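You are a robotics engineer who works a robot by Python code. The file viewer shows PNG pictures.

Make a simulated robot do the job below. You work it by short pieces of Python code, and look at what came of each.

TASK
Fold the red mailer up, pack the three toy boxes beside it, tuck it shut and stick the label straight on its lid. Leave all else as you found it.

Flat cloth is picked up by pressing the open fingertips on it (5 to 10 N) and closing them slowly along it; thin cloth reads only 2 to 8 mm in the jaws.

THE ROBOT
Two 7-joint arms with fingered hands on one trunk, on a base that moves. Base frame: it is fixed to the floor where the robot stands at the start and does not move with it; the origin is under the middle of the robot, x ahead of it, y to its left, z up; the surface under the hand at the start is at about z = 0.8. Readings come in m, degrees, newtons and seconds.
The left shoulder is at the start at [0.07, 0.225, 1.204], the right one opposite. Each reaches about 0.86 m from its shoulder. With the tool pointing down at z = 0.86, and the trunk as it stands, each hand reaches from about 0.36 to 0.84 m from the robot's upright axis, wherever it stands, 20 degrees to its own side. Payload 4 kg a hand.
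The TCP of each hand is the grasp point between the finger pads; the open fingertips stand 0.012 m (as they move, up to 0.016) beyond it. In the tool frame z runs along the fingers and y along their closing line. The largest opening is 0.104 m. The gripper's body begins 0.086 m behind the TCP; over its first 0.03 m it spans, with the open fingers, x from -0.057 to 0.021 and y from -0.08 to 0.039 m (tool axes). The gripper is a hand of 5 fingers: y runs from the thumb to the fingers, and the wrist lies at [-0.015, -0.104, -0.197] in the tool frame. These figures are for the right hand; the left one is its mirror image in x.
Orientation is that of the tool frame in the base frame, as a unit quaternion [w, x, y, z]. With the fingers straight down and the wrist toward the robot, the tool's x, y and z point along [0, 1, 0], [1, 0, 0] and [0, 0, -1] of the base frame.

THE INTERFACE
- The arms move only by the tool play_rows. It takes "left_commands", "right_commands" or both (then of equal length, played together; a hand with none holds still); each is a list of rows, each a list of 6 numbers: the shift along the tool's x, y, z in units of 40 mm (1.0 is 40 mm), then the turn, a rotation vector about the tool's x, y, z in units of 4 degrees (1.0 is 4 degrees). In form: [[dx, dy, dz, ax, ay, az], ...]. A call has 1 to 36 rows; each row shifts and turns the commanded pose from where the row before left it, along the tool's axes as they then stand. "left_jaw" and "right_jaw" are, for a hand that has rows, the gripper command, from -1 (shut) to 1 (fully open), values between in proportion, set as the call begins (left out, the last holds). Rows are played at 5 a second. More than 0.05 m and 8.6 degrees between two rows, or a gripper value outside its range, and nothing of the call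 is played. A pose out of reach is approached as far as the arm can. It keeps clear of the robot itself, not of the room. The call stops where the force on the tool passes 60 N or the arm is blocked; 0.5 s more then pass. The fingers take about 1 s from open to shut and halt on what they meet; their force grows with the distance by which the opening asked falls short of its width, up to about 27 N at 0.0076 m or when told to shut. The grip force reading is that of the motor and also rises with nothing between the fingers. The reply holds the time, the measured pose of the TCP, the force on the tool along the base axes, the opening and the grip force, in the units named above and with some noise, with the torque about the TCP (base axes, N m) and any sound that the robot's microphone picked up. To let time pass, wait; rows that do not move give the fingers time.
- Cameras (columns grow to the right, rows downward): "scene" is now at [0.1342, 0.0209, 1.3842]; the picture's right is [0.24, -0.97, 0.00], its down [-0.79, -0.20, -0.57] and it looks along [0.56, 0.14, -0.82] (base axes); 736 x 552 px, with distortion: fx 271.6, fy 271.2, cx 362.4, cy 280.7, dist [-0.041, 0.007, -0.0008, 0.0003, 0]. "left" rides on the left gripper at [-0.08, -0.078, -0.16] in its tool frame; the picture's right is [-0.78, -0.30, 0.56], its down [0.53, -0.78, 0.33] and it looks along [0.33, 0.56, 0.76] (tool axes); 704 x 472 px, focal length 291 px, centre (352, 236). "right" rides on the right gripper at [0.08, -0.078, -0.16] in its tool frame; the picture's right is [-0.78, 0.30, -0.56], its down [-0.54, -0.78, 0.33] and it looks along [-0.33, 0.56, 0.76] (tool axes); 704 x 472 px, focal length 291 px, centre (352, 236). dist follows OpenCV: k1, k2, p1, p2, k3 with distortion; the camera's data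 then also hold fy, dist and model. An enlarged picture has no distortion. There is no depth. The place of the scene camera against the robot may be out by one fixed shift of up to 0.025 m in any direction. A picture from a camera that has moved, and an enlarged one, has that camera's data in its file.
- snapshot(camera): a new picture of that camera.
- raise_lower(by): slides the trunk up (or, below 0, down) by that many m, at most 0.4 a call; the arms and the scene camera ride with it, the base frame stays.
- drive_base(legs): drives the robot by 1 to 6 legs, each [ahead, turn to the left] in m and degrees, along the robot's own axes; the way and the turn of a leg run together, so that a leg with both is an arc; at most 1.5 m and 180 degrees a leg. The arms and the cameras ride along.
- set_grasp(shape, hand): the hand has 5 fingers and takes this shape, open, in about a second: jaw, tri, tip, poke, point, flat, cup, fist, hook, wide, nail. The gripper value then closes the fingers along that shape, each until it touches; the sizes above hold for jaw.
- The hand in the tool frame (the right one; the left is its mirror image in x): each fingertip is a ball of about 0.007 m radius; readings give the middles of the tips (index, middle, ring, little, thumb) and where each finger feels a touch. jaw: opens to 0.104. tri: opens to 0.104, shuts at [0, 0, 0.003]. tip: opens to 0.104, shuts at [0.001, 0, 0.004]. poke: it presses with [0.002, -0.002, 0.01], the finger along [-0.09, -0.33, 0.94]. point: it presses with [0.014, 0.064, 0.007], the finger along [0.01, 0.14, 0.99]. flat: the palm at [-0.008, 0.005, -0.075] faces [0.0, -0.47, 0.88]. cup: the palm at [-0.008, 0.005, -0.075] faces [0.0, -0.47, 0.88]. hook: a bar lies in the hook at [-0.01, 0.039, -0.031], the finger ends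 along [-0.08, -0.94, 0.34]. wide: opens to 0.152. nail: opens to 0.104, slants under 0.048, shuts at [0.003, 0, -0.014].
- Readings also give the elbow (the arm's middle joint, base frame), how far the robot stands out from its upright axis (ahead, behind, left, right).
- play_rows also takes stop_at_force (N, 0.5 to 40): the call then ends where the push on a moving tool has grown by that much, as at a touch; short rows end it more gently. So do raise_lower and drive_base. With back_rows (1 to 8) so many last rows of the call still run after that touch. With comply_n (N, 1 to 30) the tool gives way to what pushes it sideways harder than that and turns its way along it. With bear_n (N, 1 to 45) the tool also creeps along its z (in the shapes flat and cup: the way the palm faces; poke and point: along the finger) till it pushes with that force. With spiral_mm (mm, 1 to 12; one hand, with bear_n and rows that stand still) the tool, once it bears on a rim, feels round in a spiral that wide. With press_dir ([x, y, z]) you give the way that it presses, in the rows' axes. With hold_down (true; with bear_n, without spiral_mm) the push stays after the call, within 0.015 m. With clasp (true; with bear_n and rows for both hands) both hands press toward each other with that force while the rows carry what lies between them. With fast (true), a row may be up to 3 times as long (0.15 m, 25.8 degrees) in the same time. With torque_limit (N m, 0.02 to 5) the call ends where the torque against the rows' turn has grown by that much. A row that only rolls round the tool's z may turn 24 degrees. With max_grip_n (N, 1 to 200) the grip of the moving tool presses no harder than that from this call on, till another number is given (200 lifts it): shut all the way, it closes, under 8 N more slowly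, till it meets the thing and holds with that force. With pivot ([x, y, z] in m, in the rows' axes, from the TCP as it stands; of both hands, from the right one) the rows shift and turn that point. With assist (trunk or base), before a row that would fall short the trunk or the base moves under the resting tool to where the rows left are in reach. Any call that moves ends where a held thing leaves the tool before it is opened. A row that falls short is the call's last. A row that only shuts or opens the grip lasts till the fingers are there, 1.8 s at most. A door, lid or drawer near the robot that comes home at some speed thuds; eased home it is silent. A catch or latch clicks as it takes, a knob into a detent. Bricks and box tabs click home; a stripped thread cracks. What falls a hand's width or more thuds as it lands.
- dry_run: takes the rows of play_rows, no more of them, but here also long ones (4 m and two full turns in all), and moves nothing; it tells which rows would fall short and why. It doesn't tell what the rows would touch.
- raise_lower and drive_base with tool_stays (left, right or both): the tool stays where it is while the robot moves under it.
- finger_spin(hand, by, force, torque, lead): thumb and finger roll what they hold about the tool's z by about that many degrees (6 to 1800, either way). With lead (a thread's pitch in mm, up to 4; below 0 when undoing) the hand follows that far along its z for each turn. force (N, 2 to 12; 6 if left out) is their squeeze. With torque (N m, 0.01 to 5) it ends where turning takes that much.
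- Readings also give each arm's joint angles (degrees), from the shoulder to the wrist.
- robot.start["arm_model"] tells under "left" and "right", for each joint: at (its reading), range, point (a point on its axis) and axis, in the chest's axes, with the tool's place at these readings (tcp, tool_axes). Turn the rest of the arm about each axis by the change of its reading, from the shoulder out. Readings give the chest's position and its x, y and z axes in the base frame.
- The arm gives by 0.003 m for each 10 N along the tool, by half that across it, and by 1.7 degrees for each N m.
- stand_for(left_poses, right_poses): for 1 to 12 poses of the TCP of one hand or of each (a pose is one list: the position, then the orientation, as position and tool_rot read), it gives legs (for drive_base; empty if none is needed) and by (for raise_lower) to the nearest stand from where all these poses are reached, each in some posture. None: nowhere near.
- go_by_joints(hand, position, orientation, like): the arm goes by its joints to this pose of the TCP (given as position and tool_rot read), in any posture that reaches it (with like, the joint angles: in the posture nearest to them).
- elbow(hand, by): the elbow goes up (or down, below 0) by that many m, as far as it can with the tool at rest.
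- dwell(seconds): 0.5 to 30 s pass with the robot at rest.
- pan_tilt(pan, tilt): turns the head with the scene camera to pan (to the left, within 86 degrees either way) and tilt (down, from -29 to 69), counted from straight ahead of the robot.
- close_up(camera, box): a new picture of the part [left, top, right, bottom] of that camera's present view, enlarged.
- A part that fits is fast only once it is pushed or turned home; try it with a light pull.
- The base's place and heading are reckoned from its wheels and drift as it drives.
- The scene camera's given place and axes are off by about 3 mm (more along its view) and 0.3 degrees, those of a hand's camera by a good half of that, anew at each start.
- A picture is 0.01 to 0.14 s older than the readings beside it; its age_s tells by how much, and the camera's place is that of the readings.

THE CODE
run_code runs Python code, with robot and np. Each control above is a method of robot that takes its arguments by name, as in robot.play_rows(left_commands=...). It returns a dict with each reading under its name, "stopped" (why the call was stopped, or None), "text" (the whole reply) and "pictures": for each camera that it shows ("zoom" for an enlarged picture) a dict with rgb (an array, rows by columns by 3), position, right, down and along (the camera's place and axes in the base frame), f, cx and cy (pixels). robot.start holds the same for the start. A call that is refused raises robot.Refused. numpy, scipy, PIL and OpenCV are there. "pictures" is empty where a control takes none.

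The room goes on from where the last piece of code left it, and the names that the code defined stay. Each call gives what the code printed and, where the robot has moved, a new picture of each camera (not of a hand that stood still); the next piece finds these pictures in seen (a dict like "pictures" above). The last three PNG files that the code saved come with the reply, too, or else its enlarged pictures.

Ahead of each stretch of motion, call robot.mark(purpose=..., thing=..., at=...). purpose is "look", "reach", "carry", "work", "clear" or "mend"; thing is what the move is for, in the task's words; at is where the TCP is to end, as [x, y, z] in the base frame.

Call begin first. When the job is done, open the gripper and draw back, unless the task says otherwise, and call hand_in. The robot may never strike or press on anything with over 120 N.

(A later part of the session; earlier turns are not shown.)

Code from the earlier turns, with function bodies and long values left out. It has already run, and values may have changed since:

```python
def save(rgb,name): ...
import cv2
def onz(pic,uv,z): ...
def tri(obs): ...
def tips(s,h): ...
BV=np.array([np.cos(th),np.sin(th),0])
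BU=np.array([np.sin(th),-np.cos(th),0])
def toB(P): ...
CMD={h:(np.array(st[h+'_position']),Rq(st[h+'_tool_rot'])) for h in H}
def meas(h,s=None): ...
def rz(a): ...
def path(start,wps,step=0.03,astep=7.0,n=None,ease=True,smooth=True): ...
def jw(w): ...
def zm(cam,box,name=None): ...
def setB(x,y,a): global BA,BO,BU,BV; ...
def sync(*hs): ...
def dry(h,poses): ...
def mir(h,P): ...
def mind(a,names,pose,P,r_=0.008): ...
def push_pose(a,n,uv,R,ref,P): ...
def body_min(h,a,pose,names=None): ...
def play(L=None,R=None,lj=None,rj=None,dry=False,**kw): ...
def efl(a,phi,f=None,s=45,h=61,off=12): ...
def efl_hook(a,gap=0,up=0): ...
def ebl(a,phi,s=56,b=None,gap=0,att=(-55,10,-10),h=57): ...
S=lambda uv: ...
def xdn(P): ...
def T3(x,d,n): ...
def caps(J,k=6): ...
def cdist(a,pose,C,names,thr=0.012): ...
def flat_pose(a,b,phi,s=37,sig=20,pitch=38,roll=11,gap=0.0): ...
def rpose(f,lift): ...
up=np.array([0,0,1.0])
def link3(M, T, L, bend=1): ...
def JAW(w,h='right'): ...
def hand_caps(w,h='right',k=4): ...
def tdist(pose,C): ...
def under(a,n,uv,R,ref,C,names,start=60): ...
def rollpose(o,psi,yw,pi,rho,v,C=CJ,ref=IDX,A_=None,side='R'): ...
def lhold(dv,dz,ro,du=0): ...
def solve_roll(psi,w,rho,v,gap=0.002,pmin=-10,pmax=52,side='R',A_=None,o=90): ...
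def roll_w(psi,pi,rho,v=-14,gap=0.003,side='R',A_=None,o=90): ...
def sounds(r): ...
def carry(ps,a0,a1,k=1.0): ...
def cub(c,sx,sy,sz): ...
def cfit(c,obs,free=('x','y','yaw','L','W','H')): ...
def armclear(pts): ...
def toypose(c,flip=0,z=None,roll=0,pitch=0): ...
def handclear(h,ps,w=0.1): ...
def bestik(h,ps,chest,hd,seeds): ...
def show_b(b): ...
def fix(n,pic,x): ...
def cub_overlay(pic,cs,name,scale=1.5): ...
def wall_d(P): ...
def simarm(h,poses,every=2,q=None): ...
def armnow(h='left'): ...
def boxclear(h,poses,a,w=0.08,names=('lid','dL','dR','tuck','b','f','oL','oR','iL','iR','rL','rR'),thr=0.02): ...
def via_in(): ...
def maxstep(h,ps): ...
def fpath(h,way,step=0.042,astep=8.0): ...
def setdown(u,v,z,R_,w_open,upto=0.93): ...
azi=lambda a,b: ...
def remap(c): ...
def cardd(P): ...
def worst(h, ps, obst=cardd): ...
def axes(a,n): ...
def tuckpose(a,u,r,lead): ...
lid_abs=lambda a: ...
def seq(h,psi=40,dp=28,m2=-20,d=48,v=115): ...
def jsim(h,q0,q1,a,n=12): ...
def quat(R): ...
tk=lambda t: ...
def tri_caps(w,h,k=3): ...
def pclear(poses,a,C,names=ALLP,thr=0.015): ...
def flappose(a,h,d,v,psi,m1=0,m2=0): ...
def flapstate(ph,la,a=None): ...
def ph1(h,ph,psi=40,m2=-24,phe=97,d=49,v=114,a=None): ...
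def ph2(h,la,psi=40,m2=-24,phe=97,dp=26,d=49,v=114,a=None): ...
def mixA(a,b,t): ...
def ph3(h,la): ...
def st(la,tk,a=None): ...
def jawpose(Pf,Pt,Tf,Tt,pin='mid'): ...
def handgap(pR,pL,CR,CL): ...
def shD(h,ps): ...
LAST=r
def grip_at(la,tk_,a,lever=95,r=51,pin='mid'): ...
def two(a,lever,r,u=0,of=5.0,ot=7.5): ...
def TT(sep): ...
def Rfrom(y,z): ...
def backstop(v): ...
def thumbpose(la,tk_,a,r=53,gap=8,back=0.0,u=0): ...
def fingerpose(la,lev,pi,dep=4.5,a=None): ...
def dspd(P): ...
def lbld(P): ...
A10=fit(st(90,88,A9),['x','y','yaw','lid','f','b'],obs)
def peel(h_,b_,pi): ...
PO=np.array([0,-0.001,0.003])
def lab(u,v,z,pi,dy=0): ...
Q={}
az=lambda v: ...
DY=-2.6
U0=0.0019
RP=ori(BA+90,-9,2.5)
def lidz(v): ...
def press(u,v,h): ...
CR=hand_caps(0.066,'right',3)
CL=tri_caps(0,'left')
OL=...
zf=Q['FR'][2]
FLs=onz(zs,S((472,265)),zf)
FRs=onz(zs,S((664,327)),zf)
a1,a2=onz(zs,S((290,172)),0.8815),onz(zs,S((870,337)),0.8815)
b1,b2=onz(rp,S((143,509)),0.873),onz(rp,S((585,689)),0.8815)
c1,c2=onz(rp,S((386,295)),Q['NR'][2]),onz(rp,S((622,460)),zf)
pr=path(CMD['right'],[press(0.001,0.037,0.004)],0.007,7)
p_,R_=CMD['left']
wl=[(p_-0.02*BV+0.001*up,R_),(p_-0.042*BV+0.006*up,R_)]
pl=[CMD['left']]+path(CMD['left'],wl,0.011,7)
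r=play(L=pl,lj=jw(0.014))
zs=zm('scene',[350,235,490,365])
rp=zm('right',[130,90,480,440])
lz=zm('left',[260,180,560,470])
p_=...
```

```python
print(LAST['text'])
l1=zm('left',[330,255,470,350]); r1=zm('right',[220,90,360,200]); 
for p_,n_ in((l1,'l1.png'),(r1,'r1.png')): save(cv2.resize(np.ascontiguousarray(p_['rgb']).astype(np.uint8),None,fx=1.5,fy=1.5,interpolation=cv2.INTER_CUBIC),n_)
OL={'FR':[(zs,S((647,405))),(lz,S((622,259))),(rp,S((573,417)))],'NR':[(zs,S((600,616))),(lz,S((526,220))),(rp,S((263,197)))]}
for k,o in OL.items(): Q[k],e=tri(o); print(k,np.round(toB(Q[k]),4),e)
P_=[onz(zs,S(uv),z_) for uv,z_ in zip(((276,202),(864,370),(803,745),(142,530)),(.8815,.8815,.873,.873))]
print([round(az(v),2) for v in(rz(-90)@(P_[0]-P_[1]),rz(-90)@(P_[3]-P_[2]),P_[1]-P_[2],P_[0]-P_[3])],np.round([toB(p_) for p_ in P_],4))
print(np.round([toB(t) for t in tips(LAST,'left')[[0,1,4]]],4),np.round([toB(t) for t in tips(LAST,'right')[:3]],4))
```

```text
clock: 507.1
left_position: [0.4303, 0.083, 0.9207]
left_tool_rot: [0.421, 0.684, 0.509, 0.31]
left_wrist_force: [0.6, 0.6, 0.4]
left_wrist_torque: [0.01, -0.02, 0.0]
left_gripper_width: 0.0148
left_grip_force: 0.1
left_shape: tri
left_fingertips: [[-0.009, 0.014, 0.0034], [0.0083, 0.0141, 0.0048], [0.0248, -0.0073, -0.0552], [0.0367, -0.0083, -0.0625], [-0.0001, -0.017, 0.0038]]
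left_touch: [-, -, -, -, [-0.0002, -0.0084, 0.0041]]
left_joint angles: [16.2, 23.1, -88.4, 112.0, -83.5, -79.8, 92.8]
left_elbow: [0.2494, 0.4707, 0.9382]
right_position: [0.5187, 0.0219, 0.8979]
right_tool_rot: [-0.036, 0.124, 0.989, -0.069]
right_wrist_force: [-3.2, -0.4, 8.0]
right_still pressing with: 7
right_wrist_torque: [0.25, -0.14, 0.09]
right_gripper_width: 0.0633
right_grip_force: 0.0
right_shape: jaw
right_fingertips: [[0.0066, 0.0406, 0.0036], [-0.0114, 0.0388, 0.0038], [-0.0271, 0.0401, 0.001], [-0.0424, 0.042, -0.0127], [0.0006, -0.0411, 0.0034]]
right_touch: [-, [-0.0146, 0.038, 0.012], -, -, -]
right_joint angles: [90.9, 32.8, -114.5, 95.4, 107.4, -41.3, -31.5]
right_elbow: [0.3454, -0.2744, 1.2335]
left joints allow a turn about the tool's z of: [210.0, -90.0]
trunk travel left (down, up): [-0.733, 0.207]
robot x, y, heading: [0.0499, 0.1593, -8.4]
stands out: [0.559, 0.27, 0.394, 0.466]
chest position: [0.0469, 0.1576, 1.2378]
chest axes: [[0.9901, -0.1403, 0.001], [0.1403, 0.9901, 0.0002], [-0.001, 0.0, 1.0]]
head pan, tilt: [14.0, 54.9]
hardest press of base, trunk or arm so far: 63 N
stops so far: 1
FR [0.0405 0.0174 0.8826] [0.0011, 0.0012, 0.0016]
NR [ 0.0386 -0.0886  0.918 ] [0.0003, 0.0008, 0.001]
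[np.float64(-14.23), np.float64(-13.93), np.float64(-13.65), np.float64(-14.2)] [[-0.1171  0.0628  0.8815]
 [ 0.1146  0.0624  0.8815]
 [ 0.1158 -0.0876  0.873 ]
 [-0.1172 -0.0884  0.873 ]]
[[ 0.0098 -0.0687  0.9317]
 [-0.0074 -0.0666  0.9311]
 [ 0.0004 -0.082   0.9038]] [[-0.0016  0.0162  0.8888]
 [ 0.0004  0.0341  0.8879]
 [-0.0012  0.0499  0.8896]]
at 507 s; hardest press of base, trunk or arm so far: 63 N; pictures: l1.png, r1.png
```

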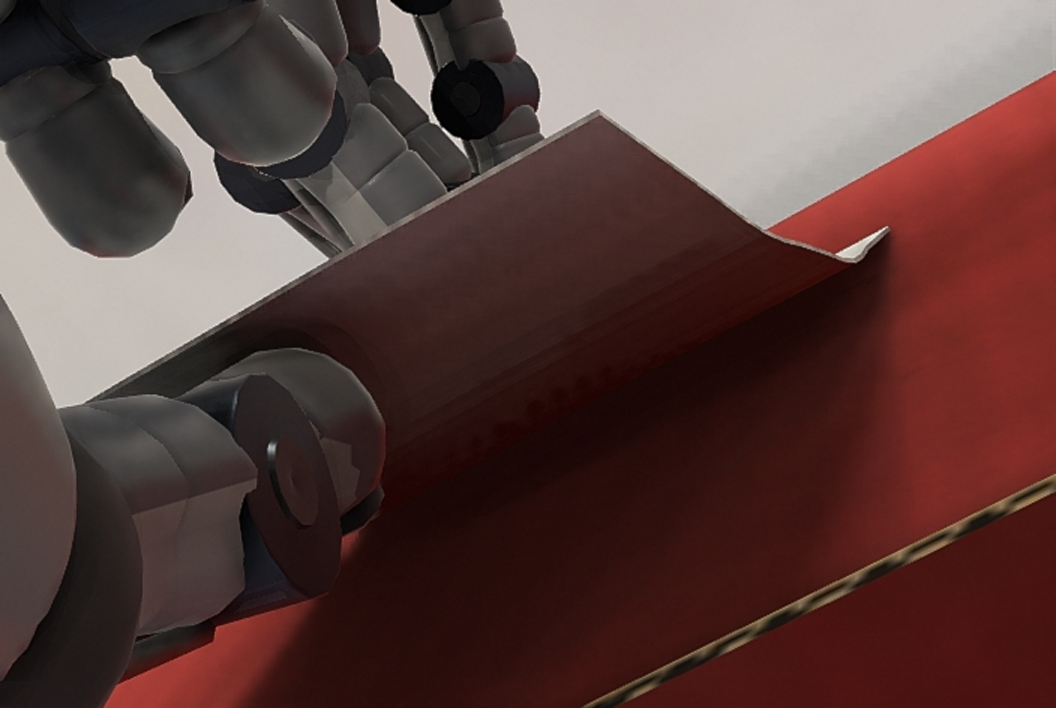

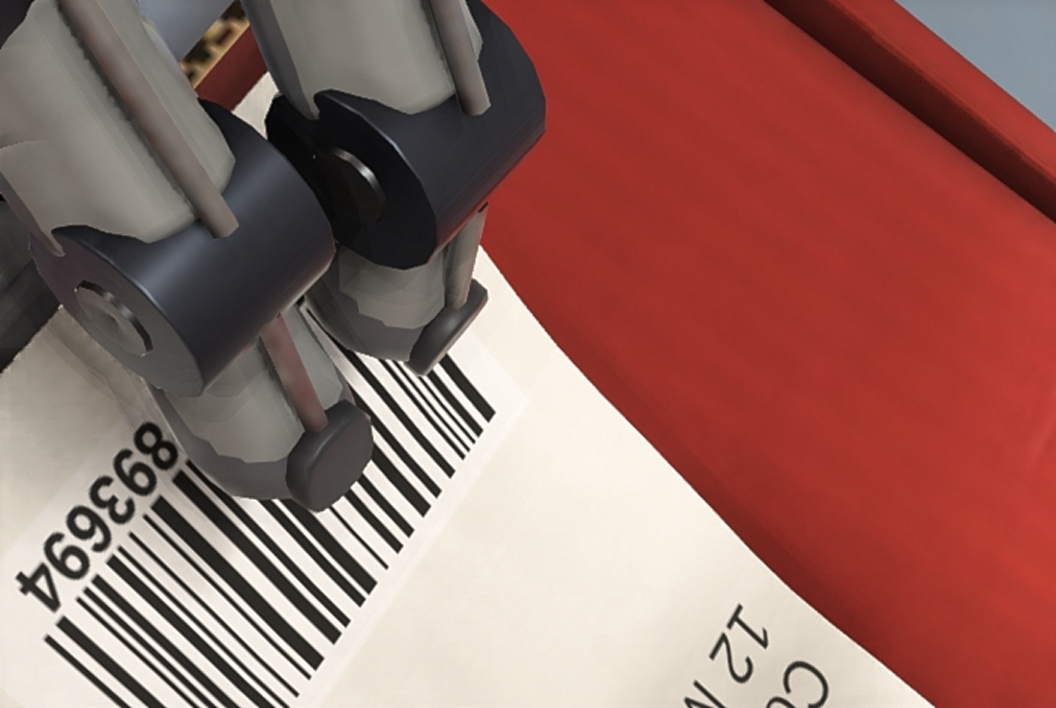

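```python
A11=dict(A10,x=A10['x']-0.0172*BV[0]-0.001*BU[0],y=A10['y']-0.0172*BV[1]-0.001*BU[1]); setB(A11['x'],A11['y'],A11['yaw'])
robot.mark(purpose='mend',thing='label, dragged out of place: pinch and lift it again',at=[float(x) for x in lab(U0,-0.029,0.9385,78,DY)[0]])
r=play(L=[CMD['left']],lj=-1,max_grip_n=6); print(r['left_fingertips'])
c=toB(CMD['left'][0]+CMD['left'][1]@PO); print(c)
pl=path(CMD['left'],[lab(c[0],c[1]+0.006,0.932,71,DY),lab(c[0],c[1]+0.012,0.945,78,DY)],0.005,3)
r=play(L=pl,stop_at_force=3)
zs=zm('scene',[350,235,490,365]); rp=zm('right',[130,90,480,440]); lz=zm('left',[260,180,560,470])
for p_,n_ in((zs,'z.png'),(lz,'lz.png'),(rp,'r.png')): save(cv2.resize(np.ascontiguousarray(p_['rgb']).astype(np.uint8),None,fx=1.5,fy=1.5,interpolation=cv2.INTER_CUBIC),n_)
```

```text
t 508.5 stopped: None
  left [0.4309 0.0815 0.9201] err [ 0.5 -0.1  0.8] 0.2 F [0.5, -0.1, -1.1] w 0.0028 g 5.8
  right [0.5182 0.0215 0.898 ] err [-3.3 -0.8  1.1] 1.0 F [-3.0, -1.4, 8.1] w 0.0639 g 0.1
  | left_mean force: [0.3, 0.1, -0.14]
  | left_touch: [[-0.0078, -0.0019, 0.0022], [0.0086, -0.0016, 0.0037], -, -, [0.0003, -0.0023, 0.0028]]
  | right_mean force: [-2.45, -1.33, 7.87]
  | right_touch: [[0.0095, 0.0429, 0.011], [-0.0159, 0.0395, 0.0112], -, -, -]
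[[-0.0077, 0.004, 0.0032], [0.0101, 0.0027, 0.0029], [0.0252, -0.007, -0.0582], [0.0358, -0.0081, -0.0655], [0.0, -0.0087, 0.0022]]
[ 0.0029 -0.0578  0.917 ]
t 510.6 stopped: None
  left [0.4427 0.0794 0.9474] err [1.2 0.6 0.8] 0.5 F [0.0, -0.5, 0.0] w 0.0 g 6.2
  right [0.5196 0.0219 0.8998] err [-1.9 -0.4  2.9] 1.0 F [-0.1, -0.1, 5.0] w 0.0649 g 0.0
  | left_touch: [[-0.0081, -0.0025, 0.0023], [0.0076, -0.0034, 0.0028], -, -, [0.0005, -0.0036, 0.0029]]
  | right_touch: [-, [-0.0163, 0.0416, 0.0118], -, -, -]
at 511 s; hardest press of base, trunk or arm so far: 63 N; pictures: scene, left, z.png, lz.png, r.png
```

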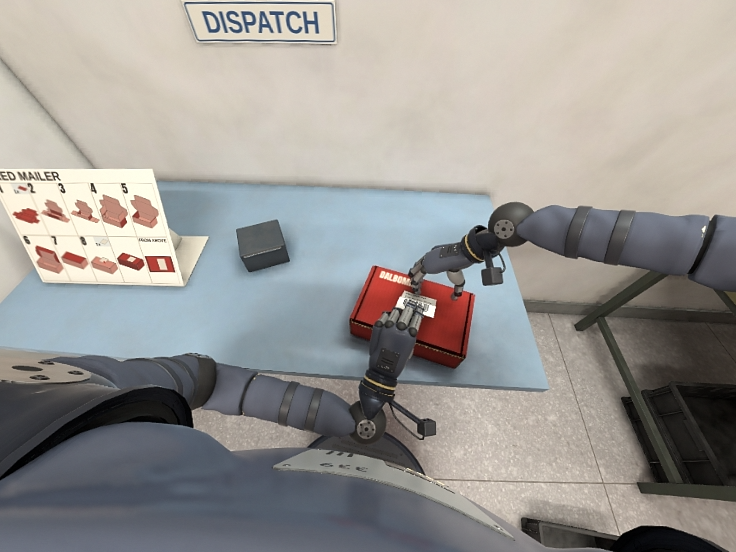

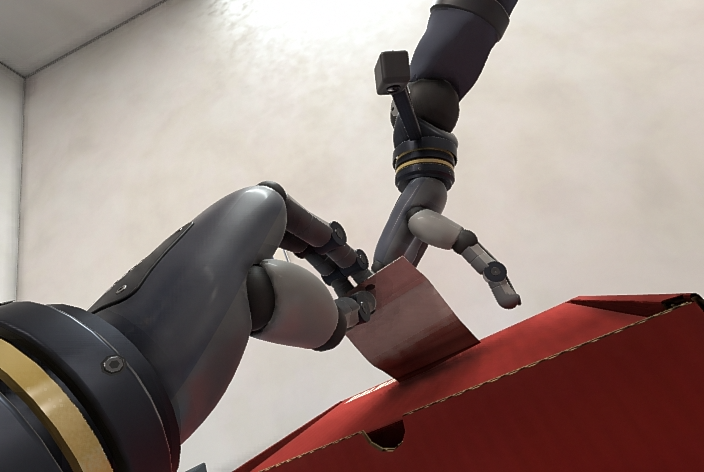

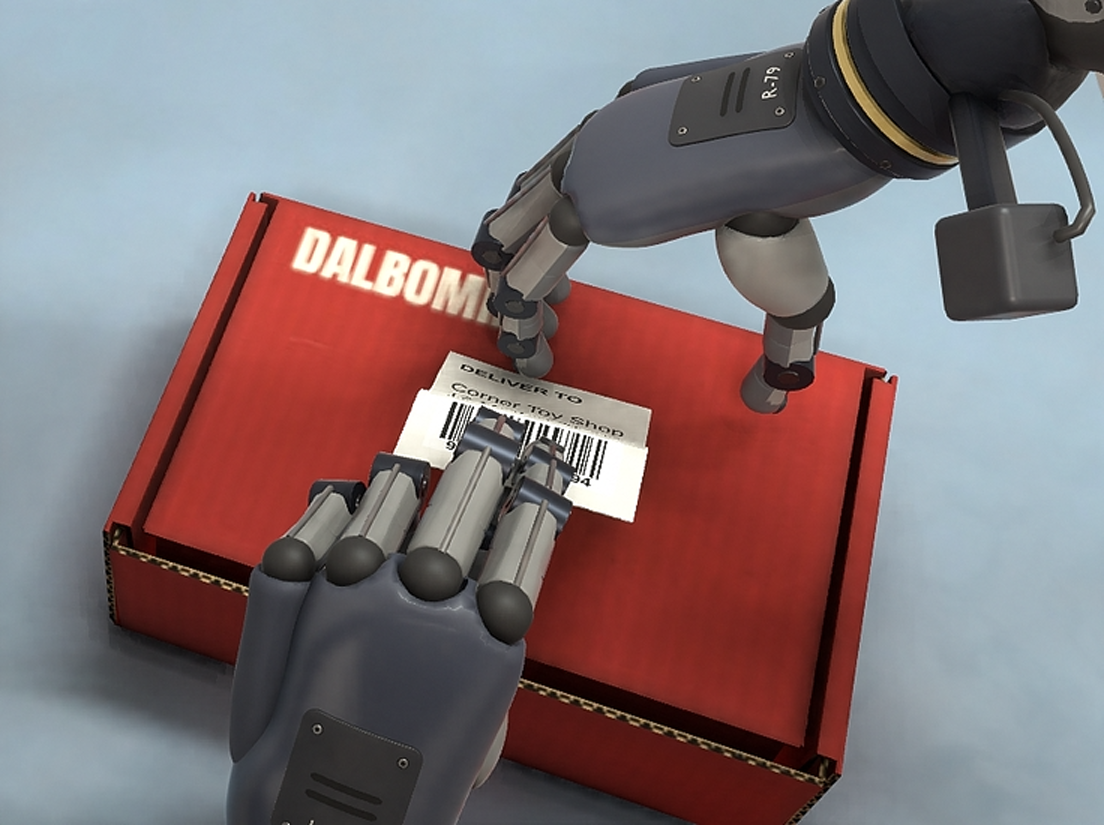

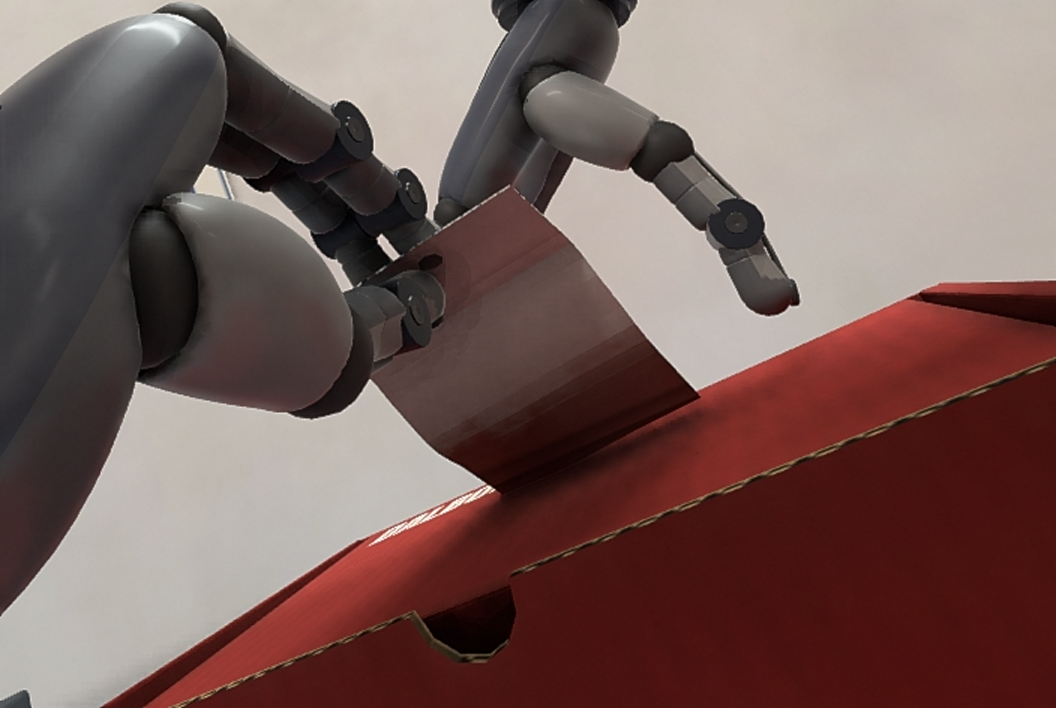

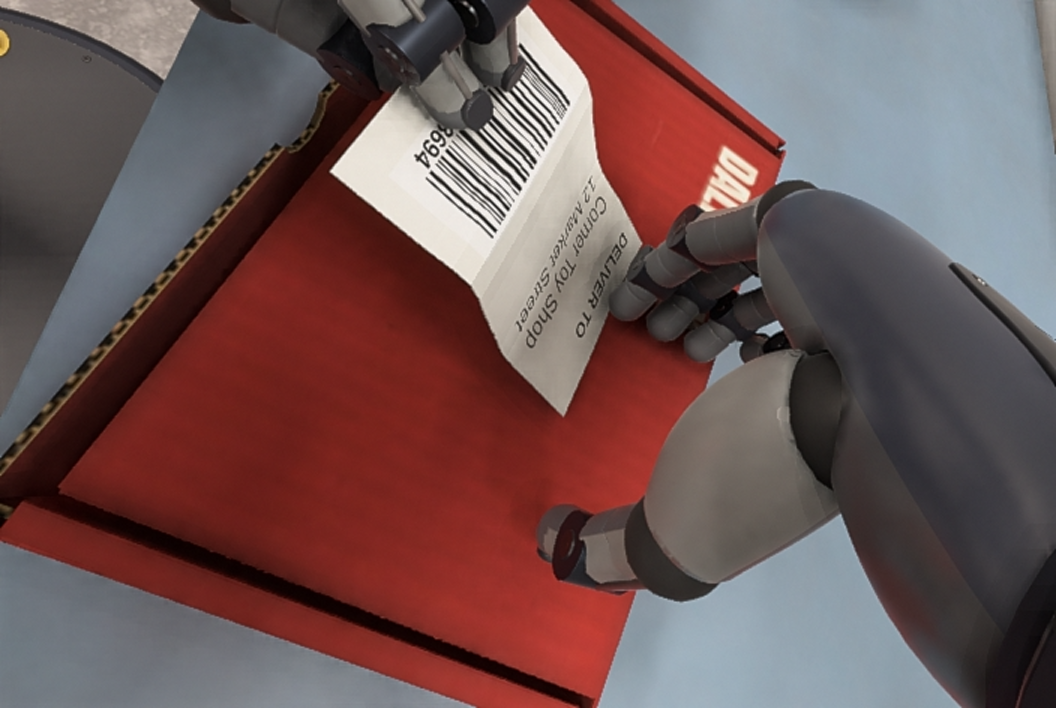

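```python
sync('right'); CMD['right']=(CMD['right'][0],RP)
pr=path(CMD['right'],[(CMD['right'][0]+up*0.02+0.003*BV,RP),press(0.001,0.042,0.032)],0.008,7)
pl=[CMD['left']]*1+path(CMD['left'],[lab(U0,-0.04,0.951,79,DY),lab(U0,-0.027,0.945,78,DY),lab(U0,-0.025,0.938,78,DY)],0.006,3)
print(min(handgap(pr[min(i,len(pr)-1)],b_,CR,CL) for i,b_ in enumerate(pl)))
robot.mark(purpose='mend',thing='label back over its place on the lid',at=[float(x) for x in pl[-1][0]])
r=play(L=pl,R=pr)
zs=zm('scene',[350,235,490,365]); rp=zm('right',[130,90,480,440]); lz=zm('left',[260,180,560,470])
for p_,n_ in((zs,'z.png'),(lz,'lz.png'),(rp,'r.png')): save(cv2.resize(np.ascontiguousarray(p_['rgb']).astype(np.uint8),None,fx=1.5,fy=1.5,interpolation=cv2.INTER_CUBIC),n_)
```

```text
(0.033, 'idx', 'mid')
t 513.1 stopped: None
  left [0.4619 0.0751 0.9396] err [-0.1  0.4 -0. ] 0.6 F [-0.2, -1.2, -0.3] w 0.0 g 6.4
  right [0.5114 0.0247 0.926 ] err [ 1.  -0.1 -3.2] 0.8 F [-0.5, 0.3, -0.7] w 0.0638 g 0.2
  | left_touch: [[-0.009, -0.0012, 0.0036], [0.0069, -0.0028, 0.002], -, -, [-0.0004, -0.0024, 0.0028]]
at 513 s; hardest press of base, trunk or arm so far: 63 N; pictures: scene, right, left, z.png, lz.png, r.png
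```

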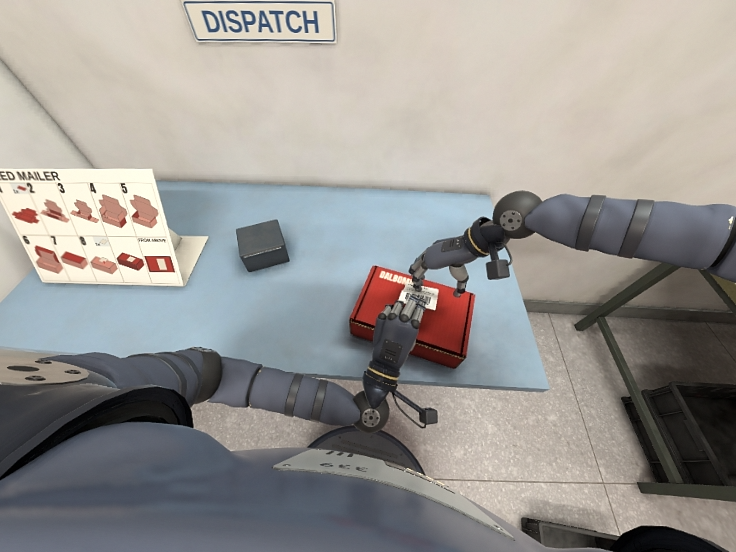

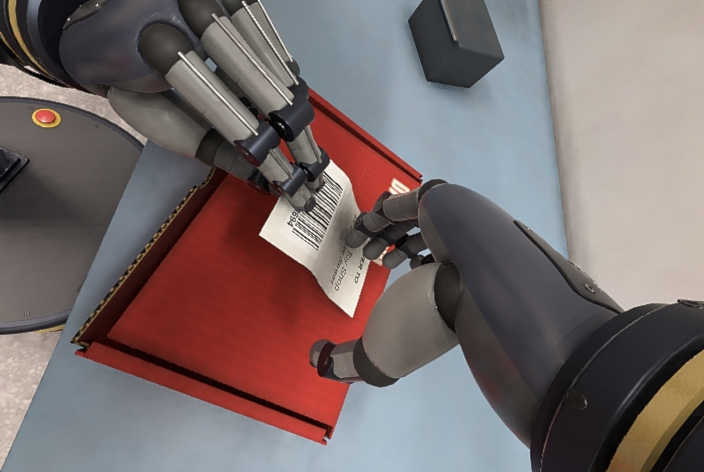

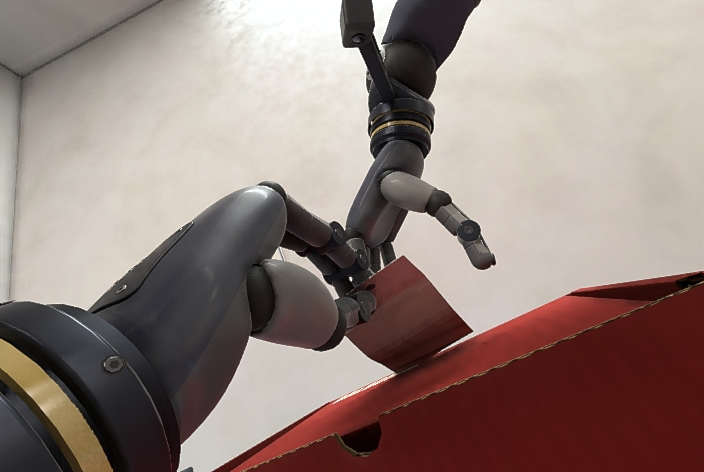

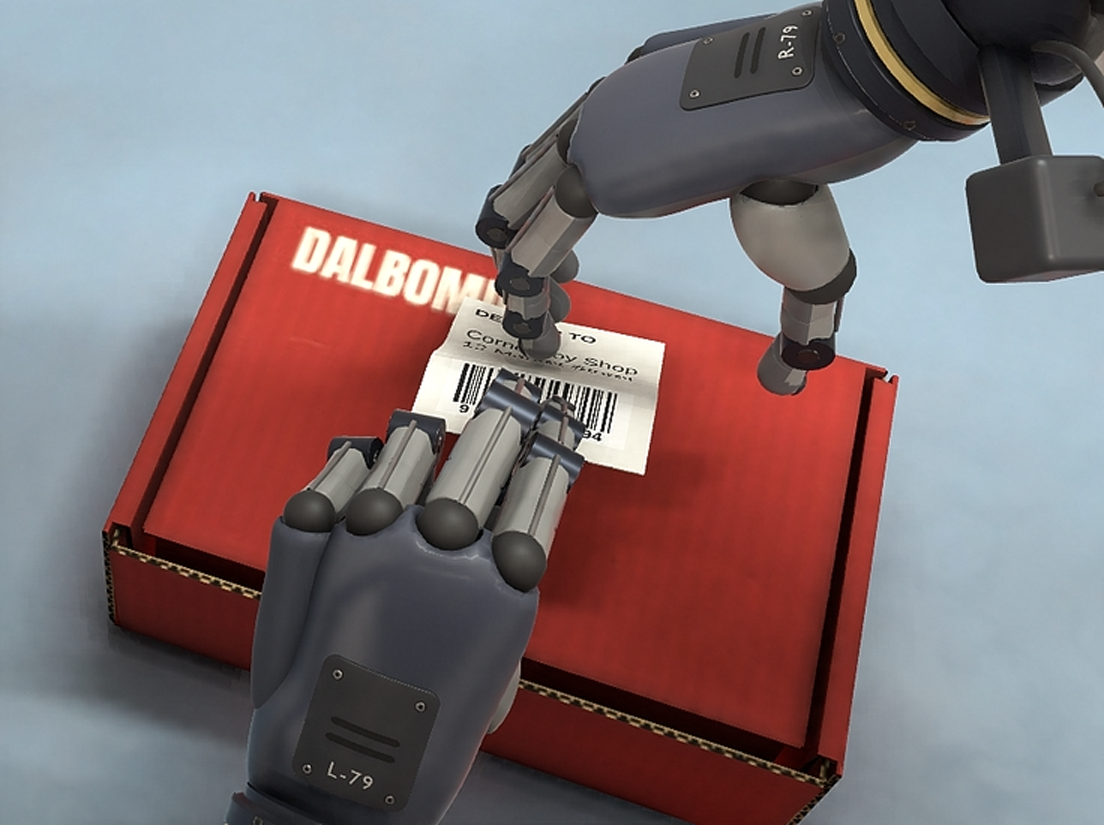

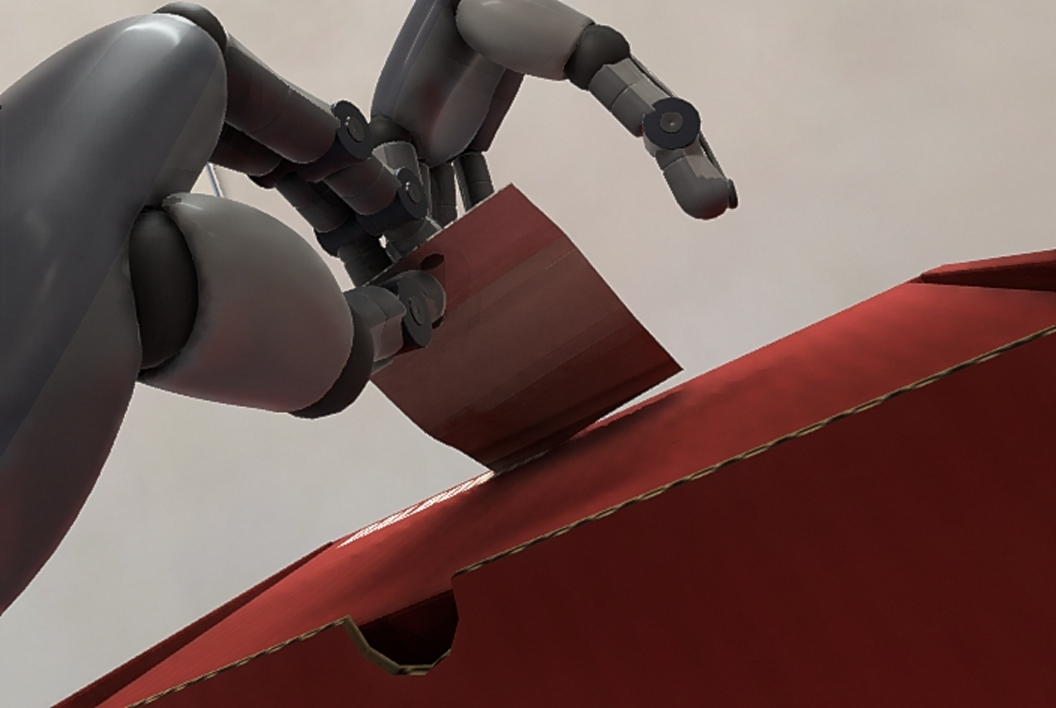

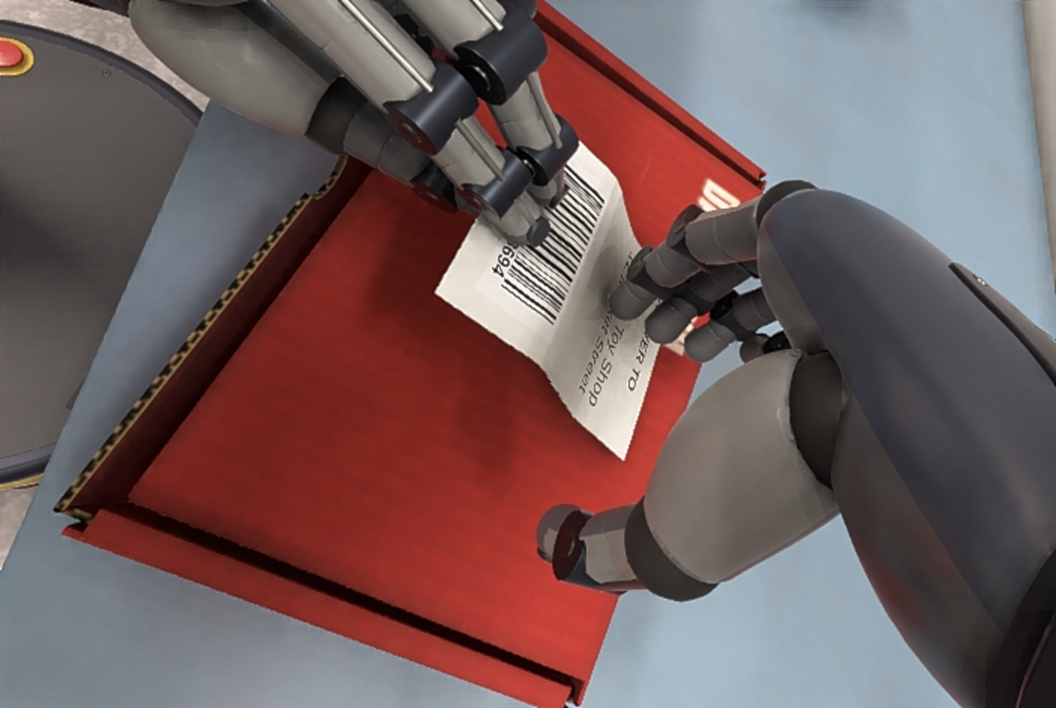

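```python
OL={'FL':[(zs,S((465,297))),(lz,S((497,473)))],'FR':[(zs,S((665,343))),(lz,S((682,371))),(rp,S((624,460)))],'NR':[(zs,S((644,474))),(lz,S((513,183))),(rp,S((435,292)))]}
for k,o in OL.items(): Q[k],e=tri(o); print(k,np.round(toB(Q[k]),4),e)
print('label far edge',az(Q['FL']-Q['FR'])-90,np.linalg.norm(Q['FL']-Q['FR']),'side',az(Q['FR']-Q['NR']),np.linalg.norm(Q['FR']-Q['NR']))
print('pinch',np.round(toB(meas('left')[0]+meas('left')[1]@PO),4))
P_=[onz(zs,S(uv),z_) for uv,z_ in zip(((276,202),(864,370),(803,745),(142,530)),(.8815,.8815,.873,.873))]
print([round(az(v),2) for v in(rz(-90)@(P_[0]-P_[1]),rz(-90)@(P_[3]-P_[2]),P_[1]-P_[2],P_[0]-P_[3])],np.round([toB(p_) for p_ in P_],4))
print(np.round([toB(t) for t in tips(LAST,'right')[:3]],4))
```

```text
FL [-0.033   0.0612  0.8811] [0.0002, 0.0002]
FR [0.0423 0.0606 0.8866] [0.0014, 0.0006, 0.0013]
NR [ 0.0401 -0.0339  0.946 ] [0.0009, 0.0011, 0.0012]
label far edge -14.548250850876698 0.07554102379203652 side -15.451459328618311 0.11164540274392663
pinch [ 0.0015 -0.0251  0.938 ]
[np.float64(-14.22), np.float64(-13.92), np.float64(-13.63), np.float64(-14.22)] [[-0.1159  0.0799  0.8815]
 [ 0.1152  0.0796  0.8815]
 [ 0.1165 -0.07    0.873 ]
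 [-0.1161 -0.0708  0.873 ]]
[[-0.0008  0.0264  0.9163]
 [-0.0001  0.0438  0.9152]
 [-0.001   0.0594  0.9173]]
at 513 s; hardest press of base, trunk or arm so far: 63 N; pictures: none, as the robot has not moved
```

```python
DY=-1.7; U0=-0.0004
wl=[lab(U0,-0.027,0.930,76,DY),lab(U0,-0.031,0.920,69,DY),lab(U0,-0.035,0.9085,61,DY)]
pl=path(CMD['left'],wl,0.006,3.5); print(len(pl),pclear([pl[-1]],A11,tri_caps(0.0,'left'),thr=0.02))
pr=[CMD['right']]*3+path(CMD['right'],[press(0.0,0.0455,0.005)],0.006,7,n=len(pl)-1)
robot.mark(purpose='carry',thing='lay the label on the lid of the red mailer',at=[float(x) for x in pl[-1][0]])
r=play(L=pl,R=pr)
zs=zm('scene',[350,235,490,365]); rp=zm('right',[130,90,480,440]); lz=zm('left',[260,180,560,470])
for p_,n_ in((zs,'z.png'),(lz,'lz.png'),(rp,'r.png')): save(cv2.resize(np.ascontiguousarray(p_['rgb']).astype(np.uint8),None,fx=1.5,fy=1.5,interpolation=cv2.INTER_CUBIC),n_)
print(np.round([toB(t) for t in tips(LAST,'right')[:3]],4))
```

```text
8 {'thb/f': (14.1, 0), 'thb/lid': (18.1, 0)}
t 515.4 stopped: None
  left [0.4531 0.0784 0.9119] err [-0.3 -0.8  1.1] 0.4 F [0.6, -0.6, -0.2] w 0.0 g 6.0
  right [0.5144 0.0246 0.9002] err [ 0.3 -0.3 -2.2] 1.0 F [-0.8, 0.4, 3.9] w 0.0633 g 0.1
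  | left_touch: [[-0.0077, -0.0016, 0.0024], [0.008, -0.0038, 0.0031], -, -, [-0.0003, -0.0027, 0.0035]]
  | right_touch: [-, [-0.0161, 0.0389, 0.0118], -, -, -]
[[-0.0014  0.0293  0.8906]
 [-0.0005  0.0465  0.8908]
 [-0.0017  0.0624  0.8915]]
at 515 s; hardest press of base, trunk or arm so far: 63 N; pictures: scene, right, left, z.png, lz.png, r.png
```

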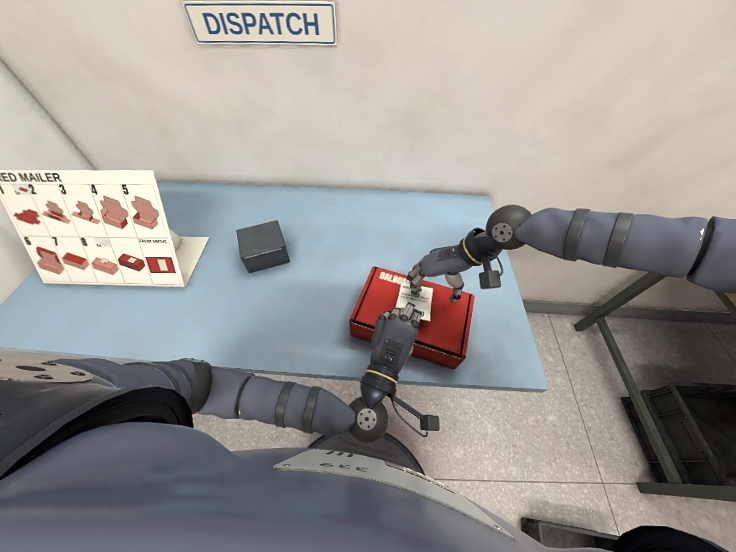

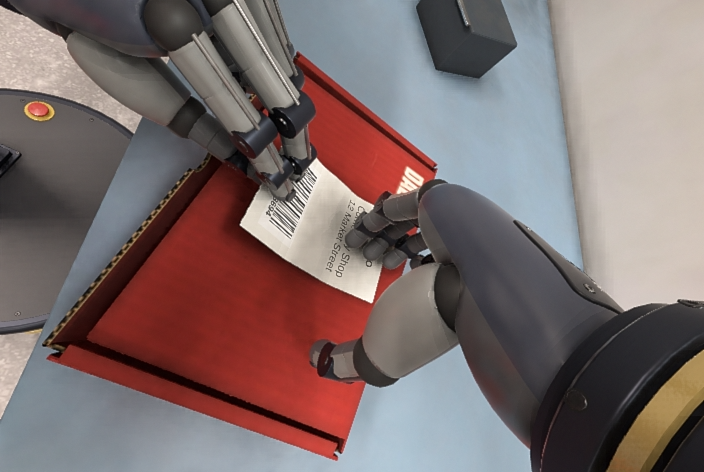

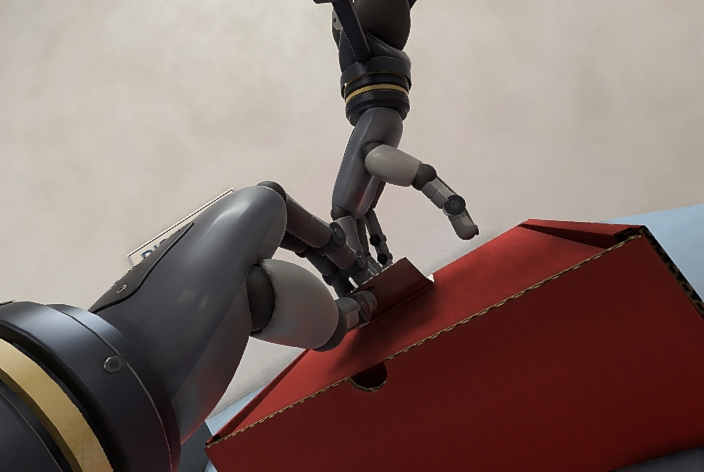

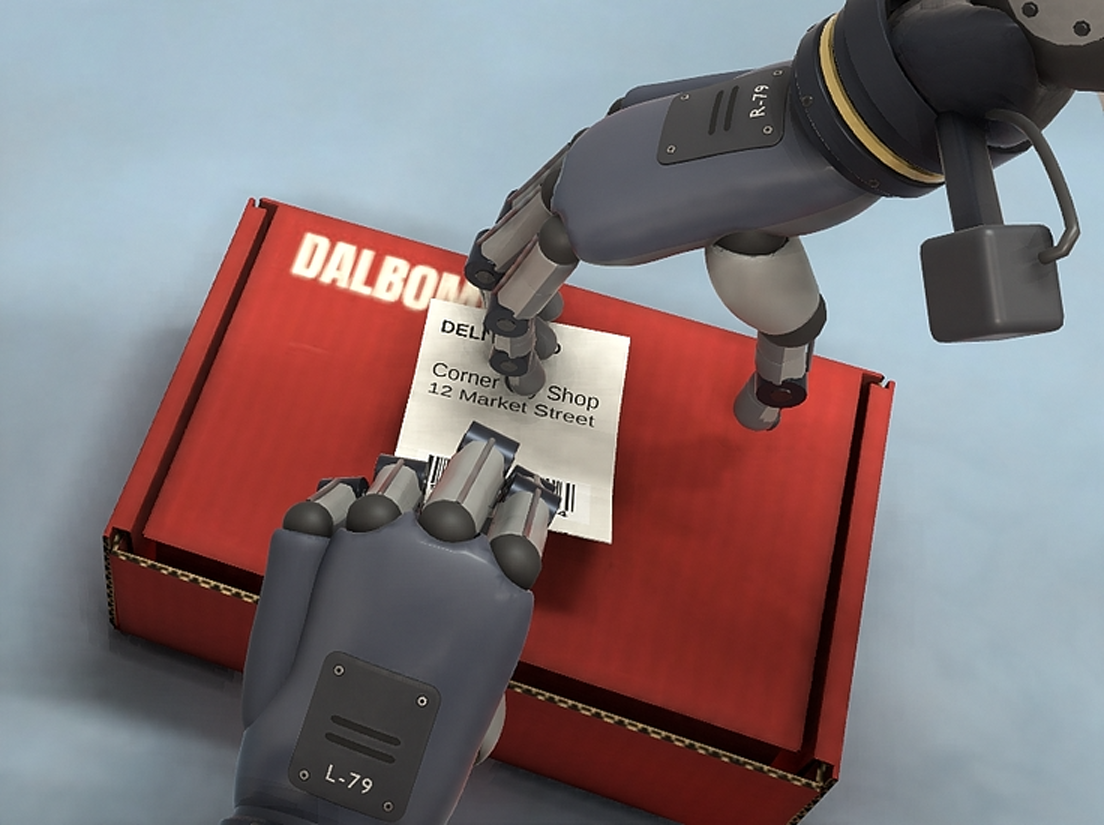

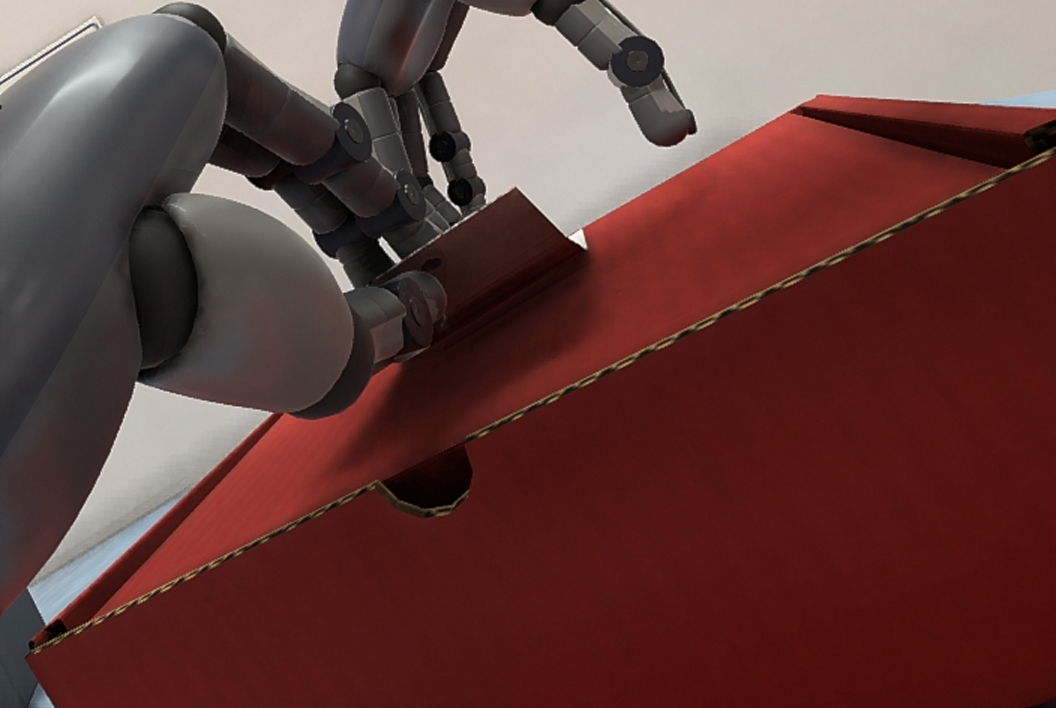

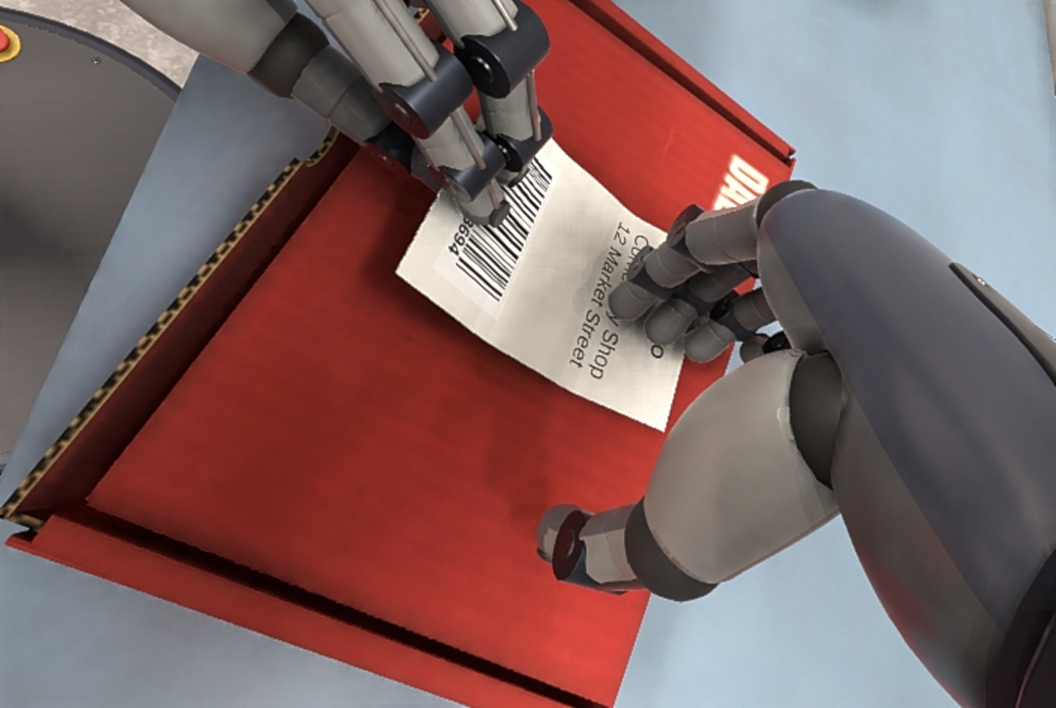

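```python
OL={'FR':[(zs,S((630,336))),(lz,S((583,229))),(rp,S((664,431)))],'NR':[(zs,S((611,543))),(lz,S((515,186))),(rp,S((396,272)))]}
for k,o in OL.items(): Q[k],e=tri(o); print(k,np.round(toB(Q[k]),4),e)
zf=0.8825; FLs=onz(zs,S((432,298)),zf); FRs=onz(zs,S((630,336)),zf); print(np.round(toB(FLs),4),np.round(toB(FRs),4))
print('label far edge',az(FLs-FRs)-90,'side',az(Q['FR']-Q['NR']))
P_=[onz(zs,S(uv),z_) for uv,z_ in zip(((275,208),(862,375),(801,750),(142,536)),(.8815,.8815,.873,.873))]
print([round(az(v),2) for v in(rz(-90)@(P_[0]-P_[1]),rz(-90)@(P_[3]-P_[2]),P_[1]-P_[2],P_[0]-P_[3])],np.round([toB(p_) for p_ in P_],4))
print('pinch',np.round(toB(meas('left')[0]+meas('left')[1]@PO),4),LAST['left_fingertips'],LAST['left_wrist_torque'])
```

```text
FR [0.0301 0.0649 0.883 ] [0.0012, 0.0009, 0.0012]
NR [ 0.0382 -0.0414  0.9153] [0.0006, 0.0005, 0.0006]
[-0.0454  0.0579  0.8825] [0.03   0.0667 0.8825]
label far edge -7.495681769324278 side -9.822887359295997
[np.float64(-14.09), np.float64(-13.85), np.float64(-13.62), np.float64(-14.11)] [[-0.1163  0.0797  0.8815]
 [ 0.1155  0.0799  0.8815]
 [ 0.1168 -0.0703  0.873 ]
 [-0.1162 -0.0714  0.873 ]]
pinch [ 0.0004 -0.0351  0.9096] [[-0.0077, 0.004, 0.0032], [0.0077, 0.0013, 0.0038], [0.0244, -0.0047, -0.0665], [0.0369, -0.0055, -0.0714], [0.0, -0.0087, 0.0022]] [0.06, -0.01, 0.01]
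at 515 s; hardest press of base, trunk or arm so far: 63 N; pictures: none, as the robot has not moved
```

```python
DY=-1.7-4.7
pr=path(CMD['right'],[press(0.0,0.0455,0.016)],0.006,7,n=3)
pl=[CMD['left']]*2+path(CMD['left'],[lab(U0,-0.0365,0.9105,62,DY)],0.006,1.2,n=5)
robot.mark(purpose='mend',thing='turn the label square on the lid',at=[float(x) for x in pl[-1][0]])
r=play(L=pl,R=pr,lj=-1,max_grip_n=12)
zs=zm('scene',[350,235,490,365]); rp=zm('right',[130,90,480,440]); lz=zm('left',[260,180,560,470])
for p_,n_ in((zs,'z.png'),(lz,'lz.png'),(rp,'r.png')): save(cv2.resize(np.ascontiguousarray(p_['rgb']).astype(np.uint8),None,fx=1.5,fy=1.5,interpolation=cv2.INTER_CUBIC),n_)
print(LAST['left_wrist_torque'])
```

```text
t 517.1 stopped: None
  left [0.4525 0.0775 0.9143] err [ 0.6 -2.2  1.5] 0.2 F [0.1, -0.8, -0.3] w 0.0 g 11.9
  right [0.5158 0.0244 0.9092] err [ 1.7 -0.5 -4.2] 0.8 F [-0.2, 0.5, 0.5] w 0.064 g 0.1
  | left_touch: [[-0.0092, -0.0013, 0.0036], [0.0081, -0.0045, 0.0035], -, -, [0.0005, -0.0029, 0.003]]
[0.0, 0.0, 0.04]
at 517 s; hardest press of base, trunk or arm so far: 63 N; pictures: scene, right, left, z.png, lz.png, r.png
```

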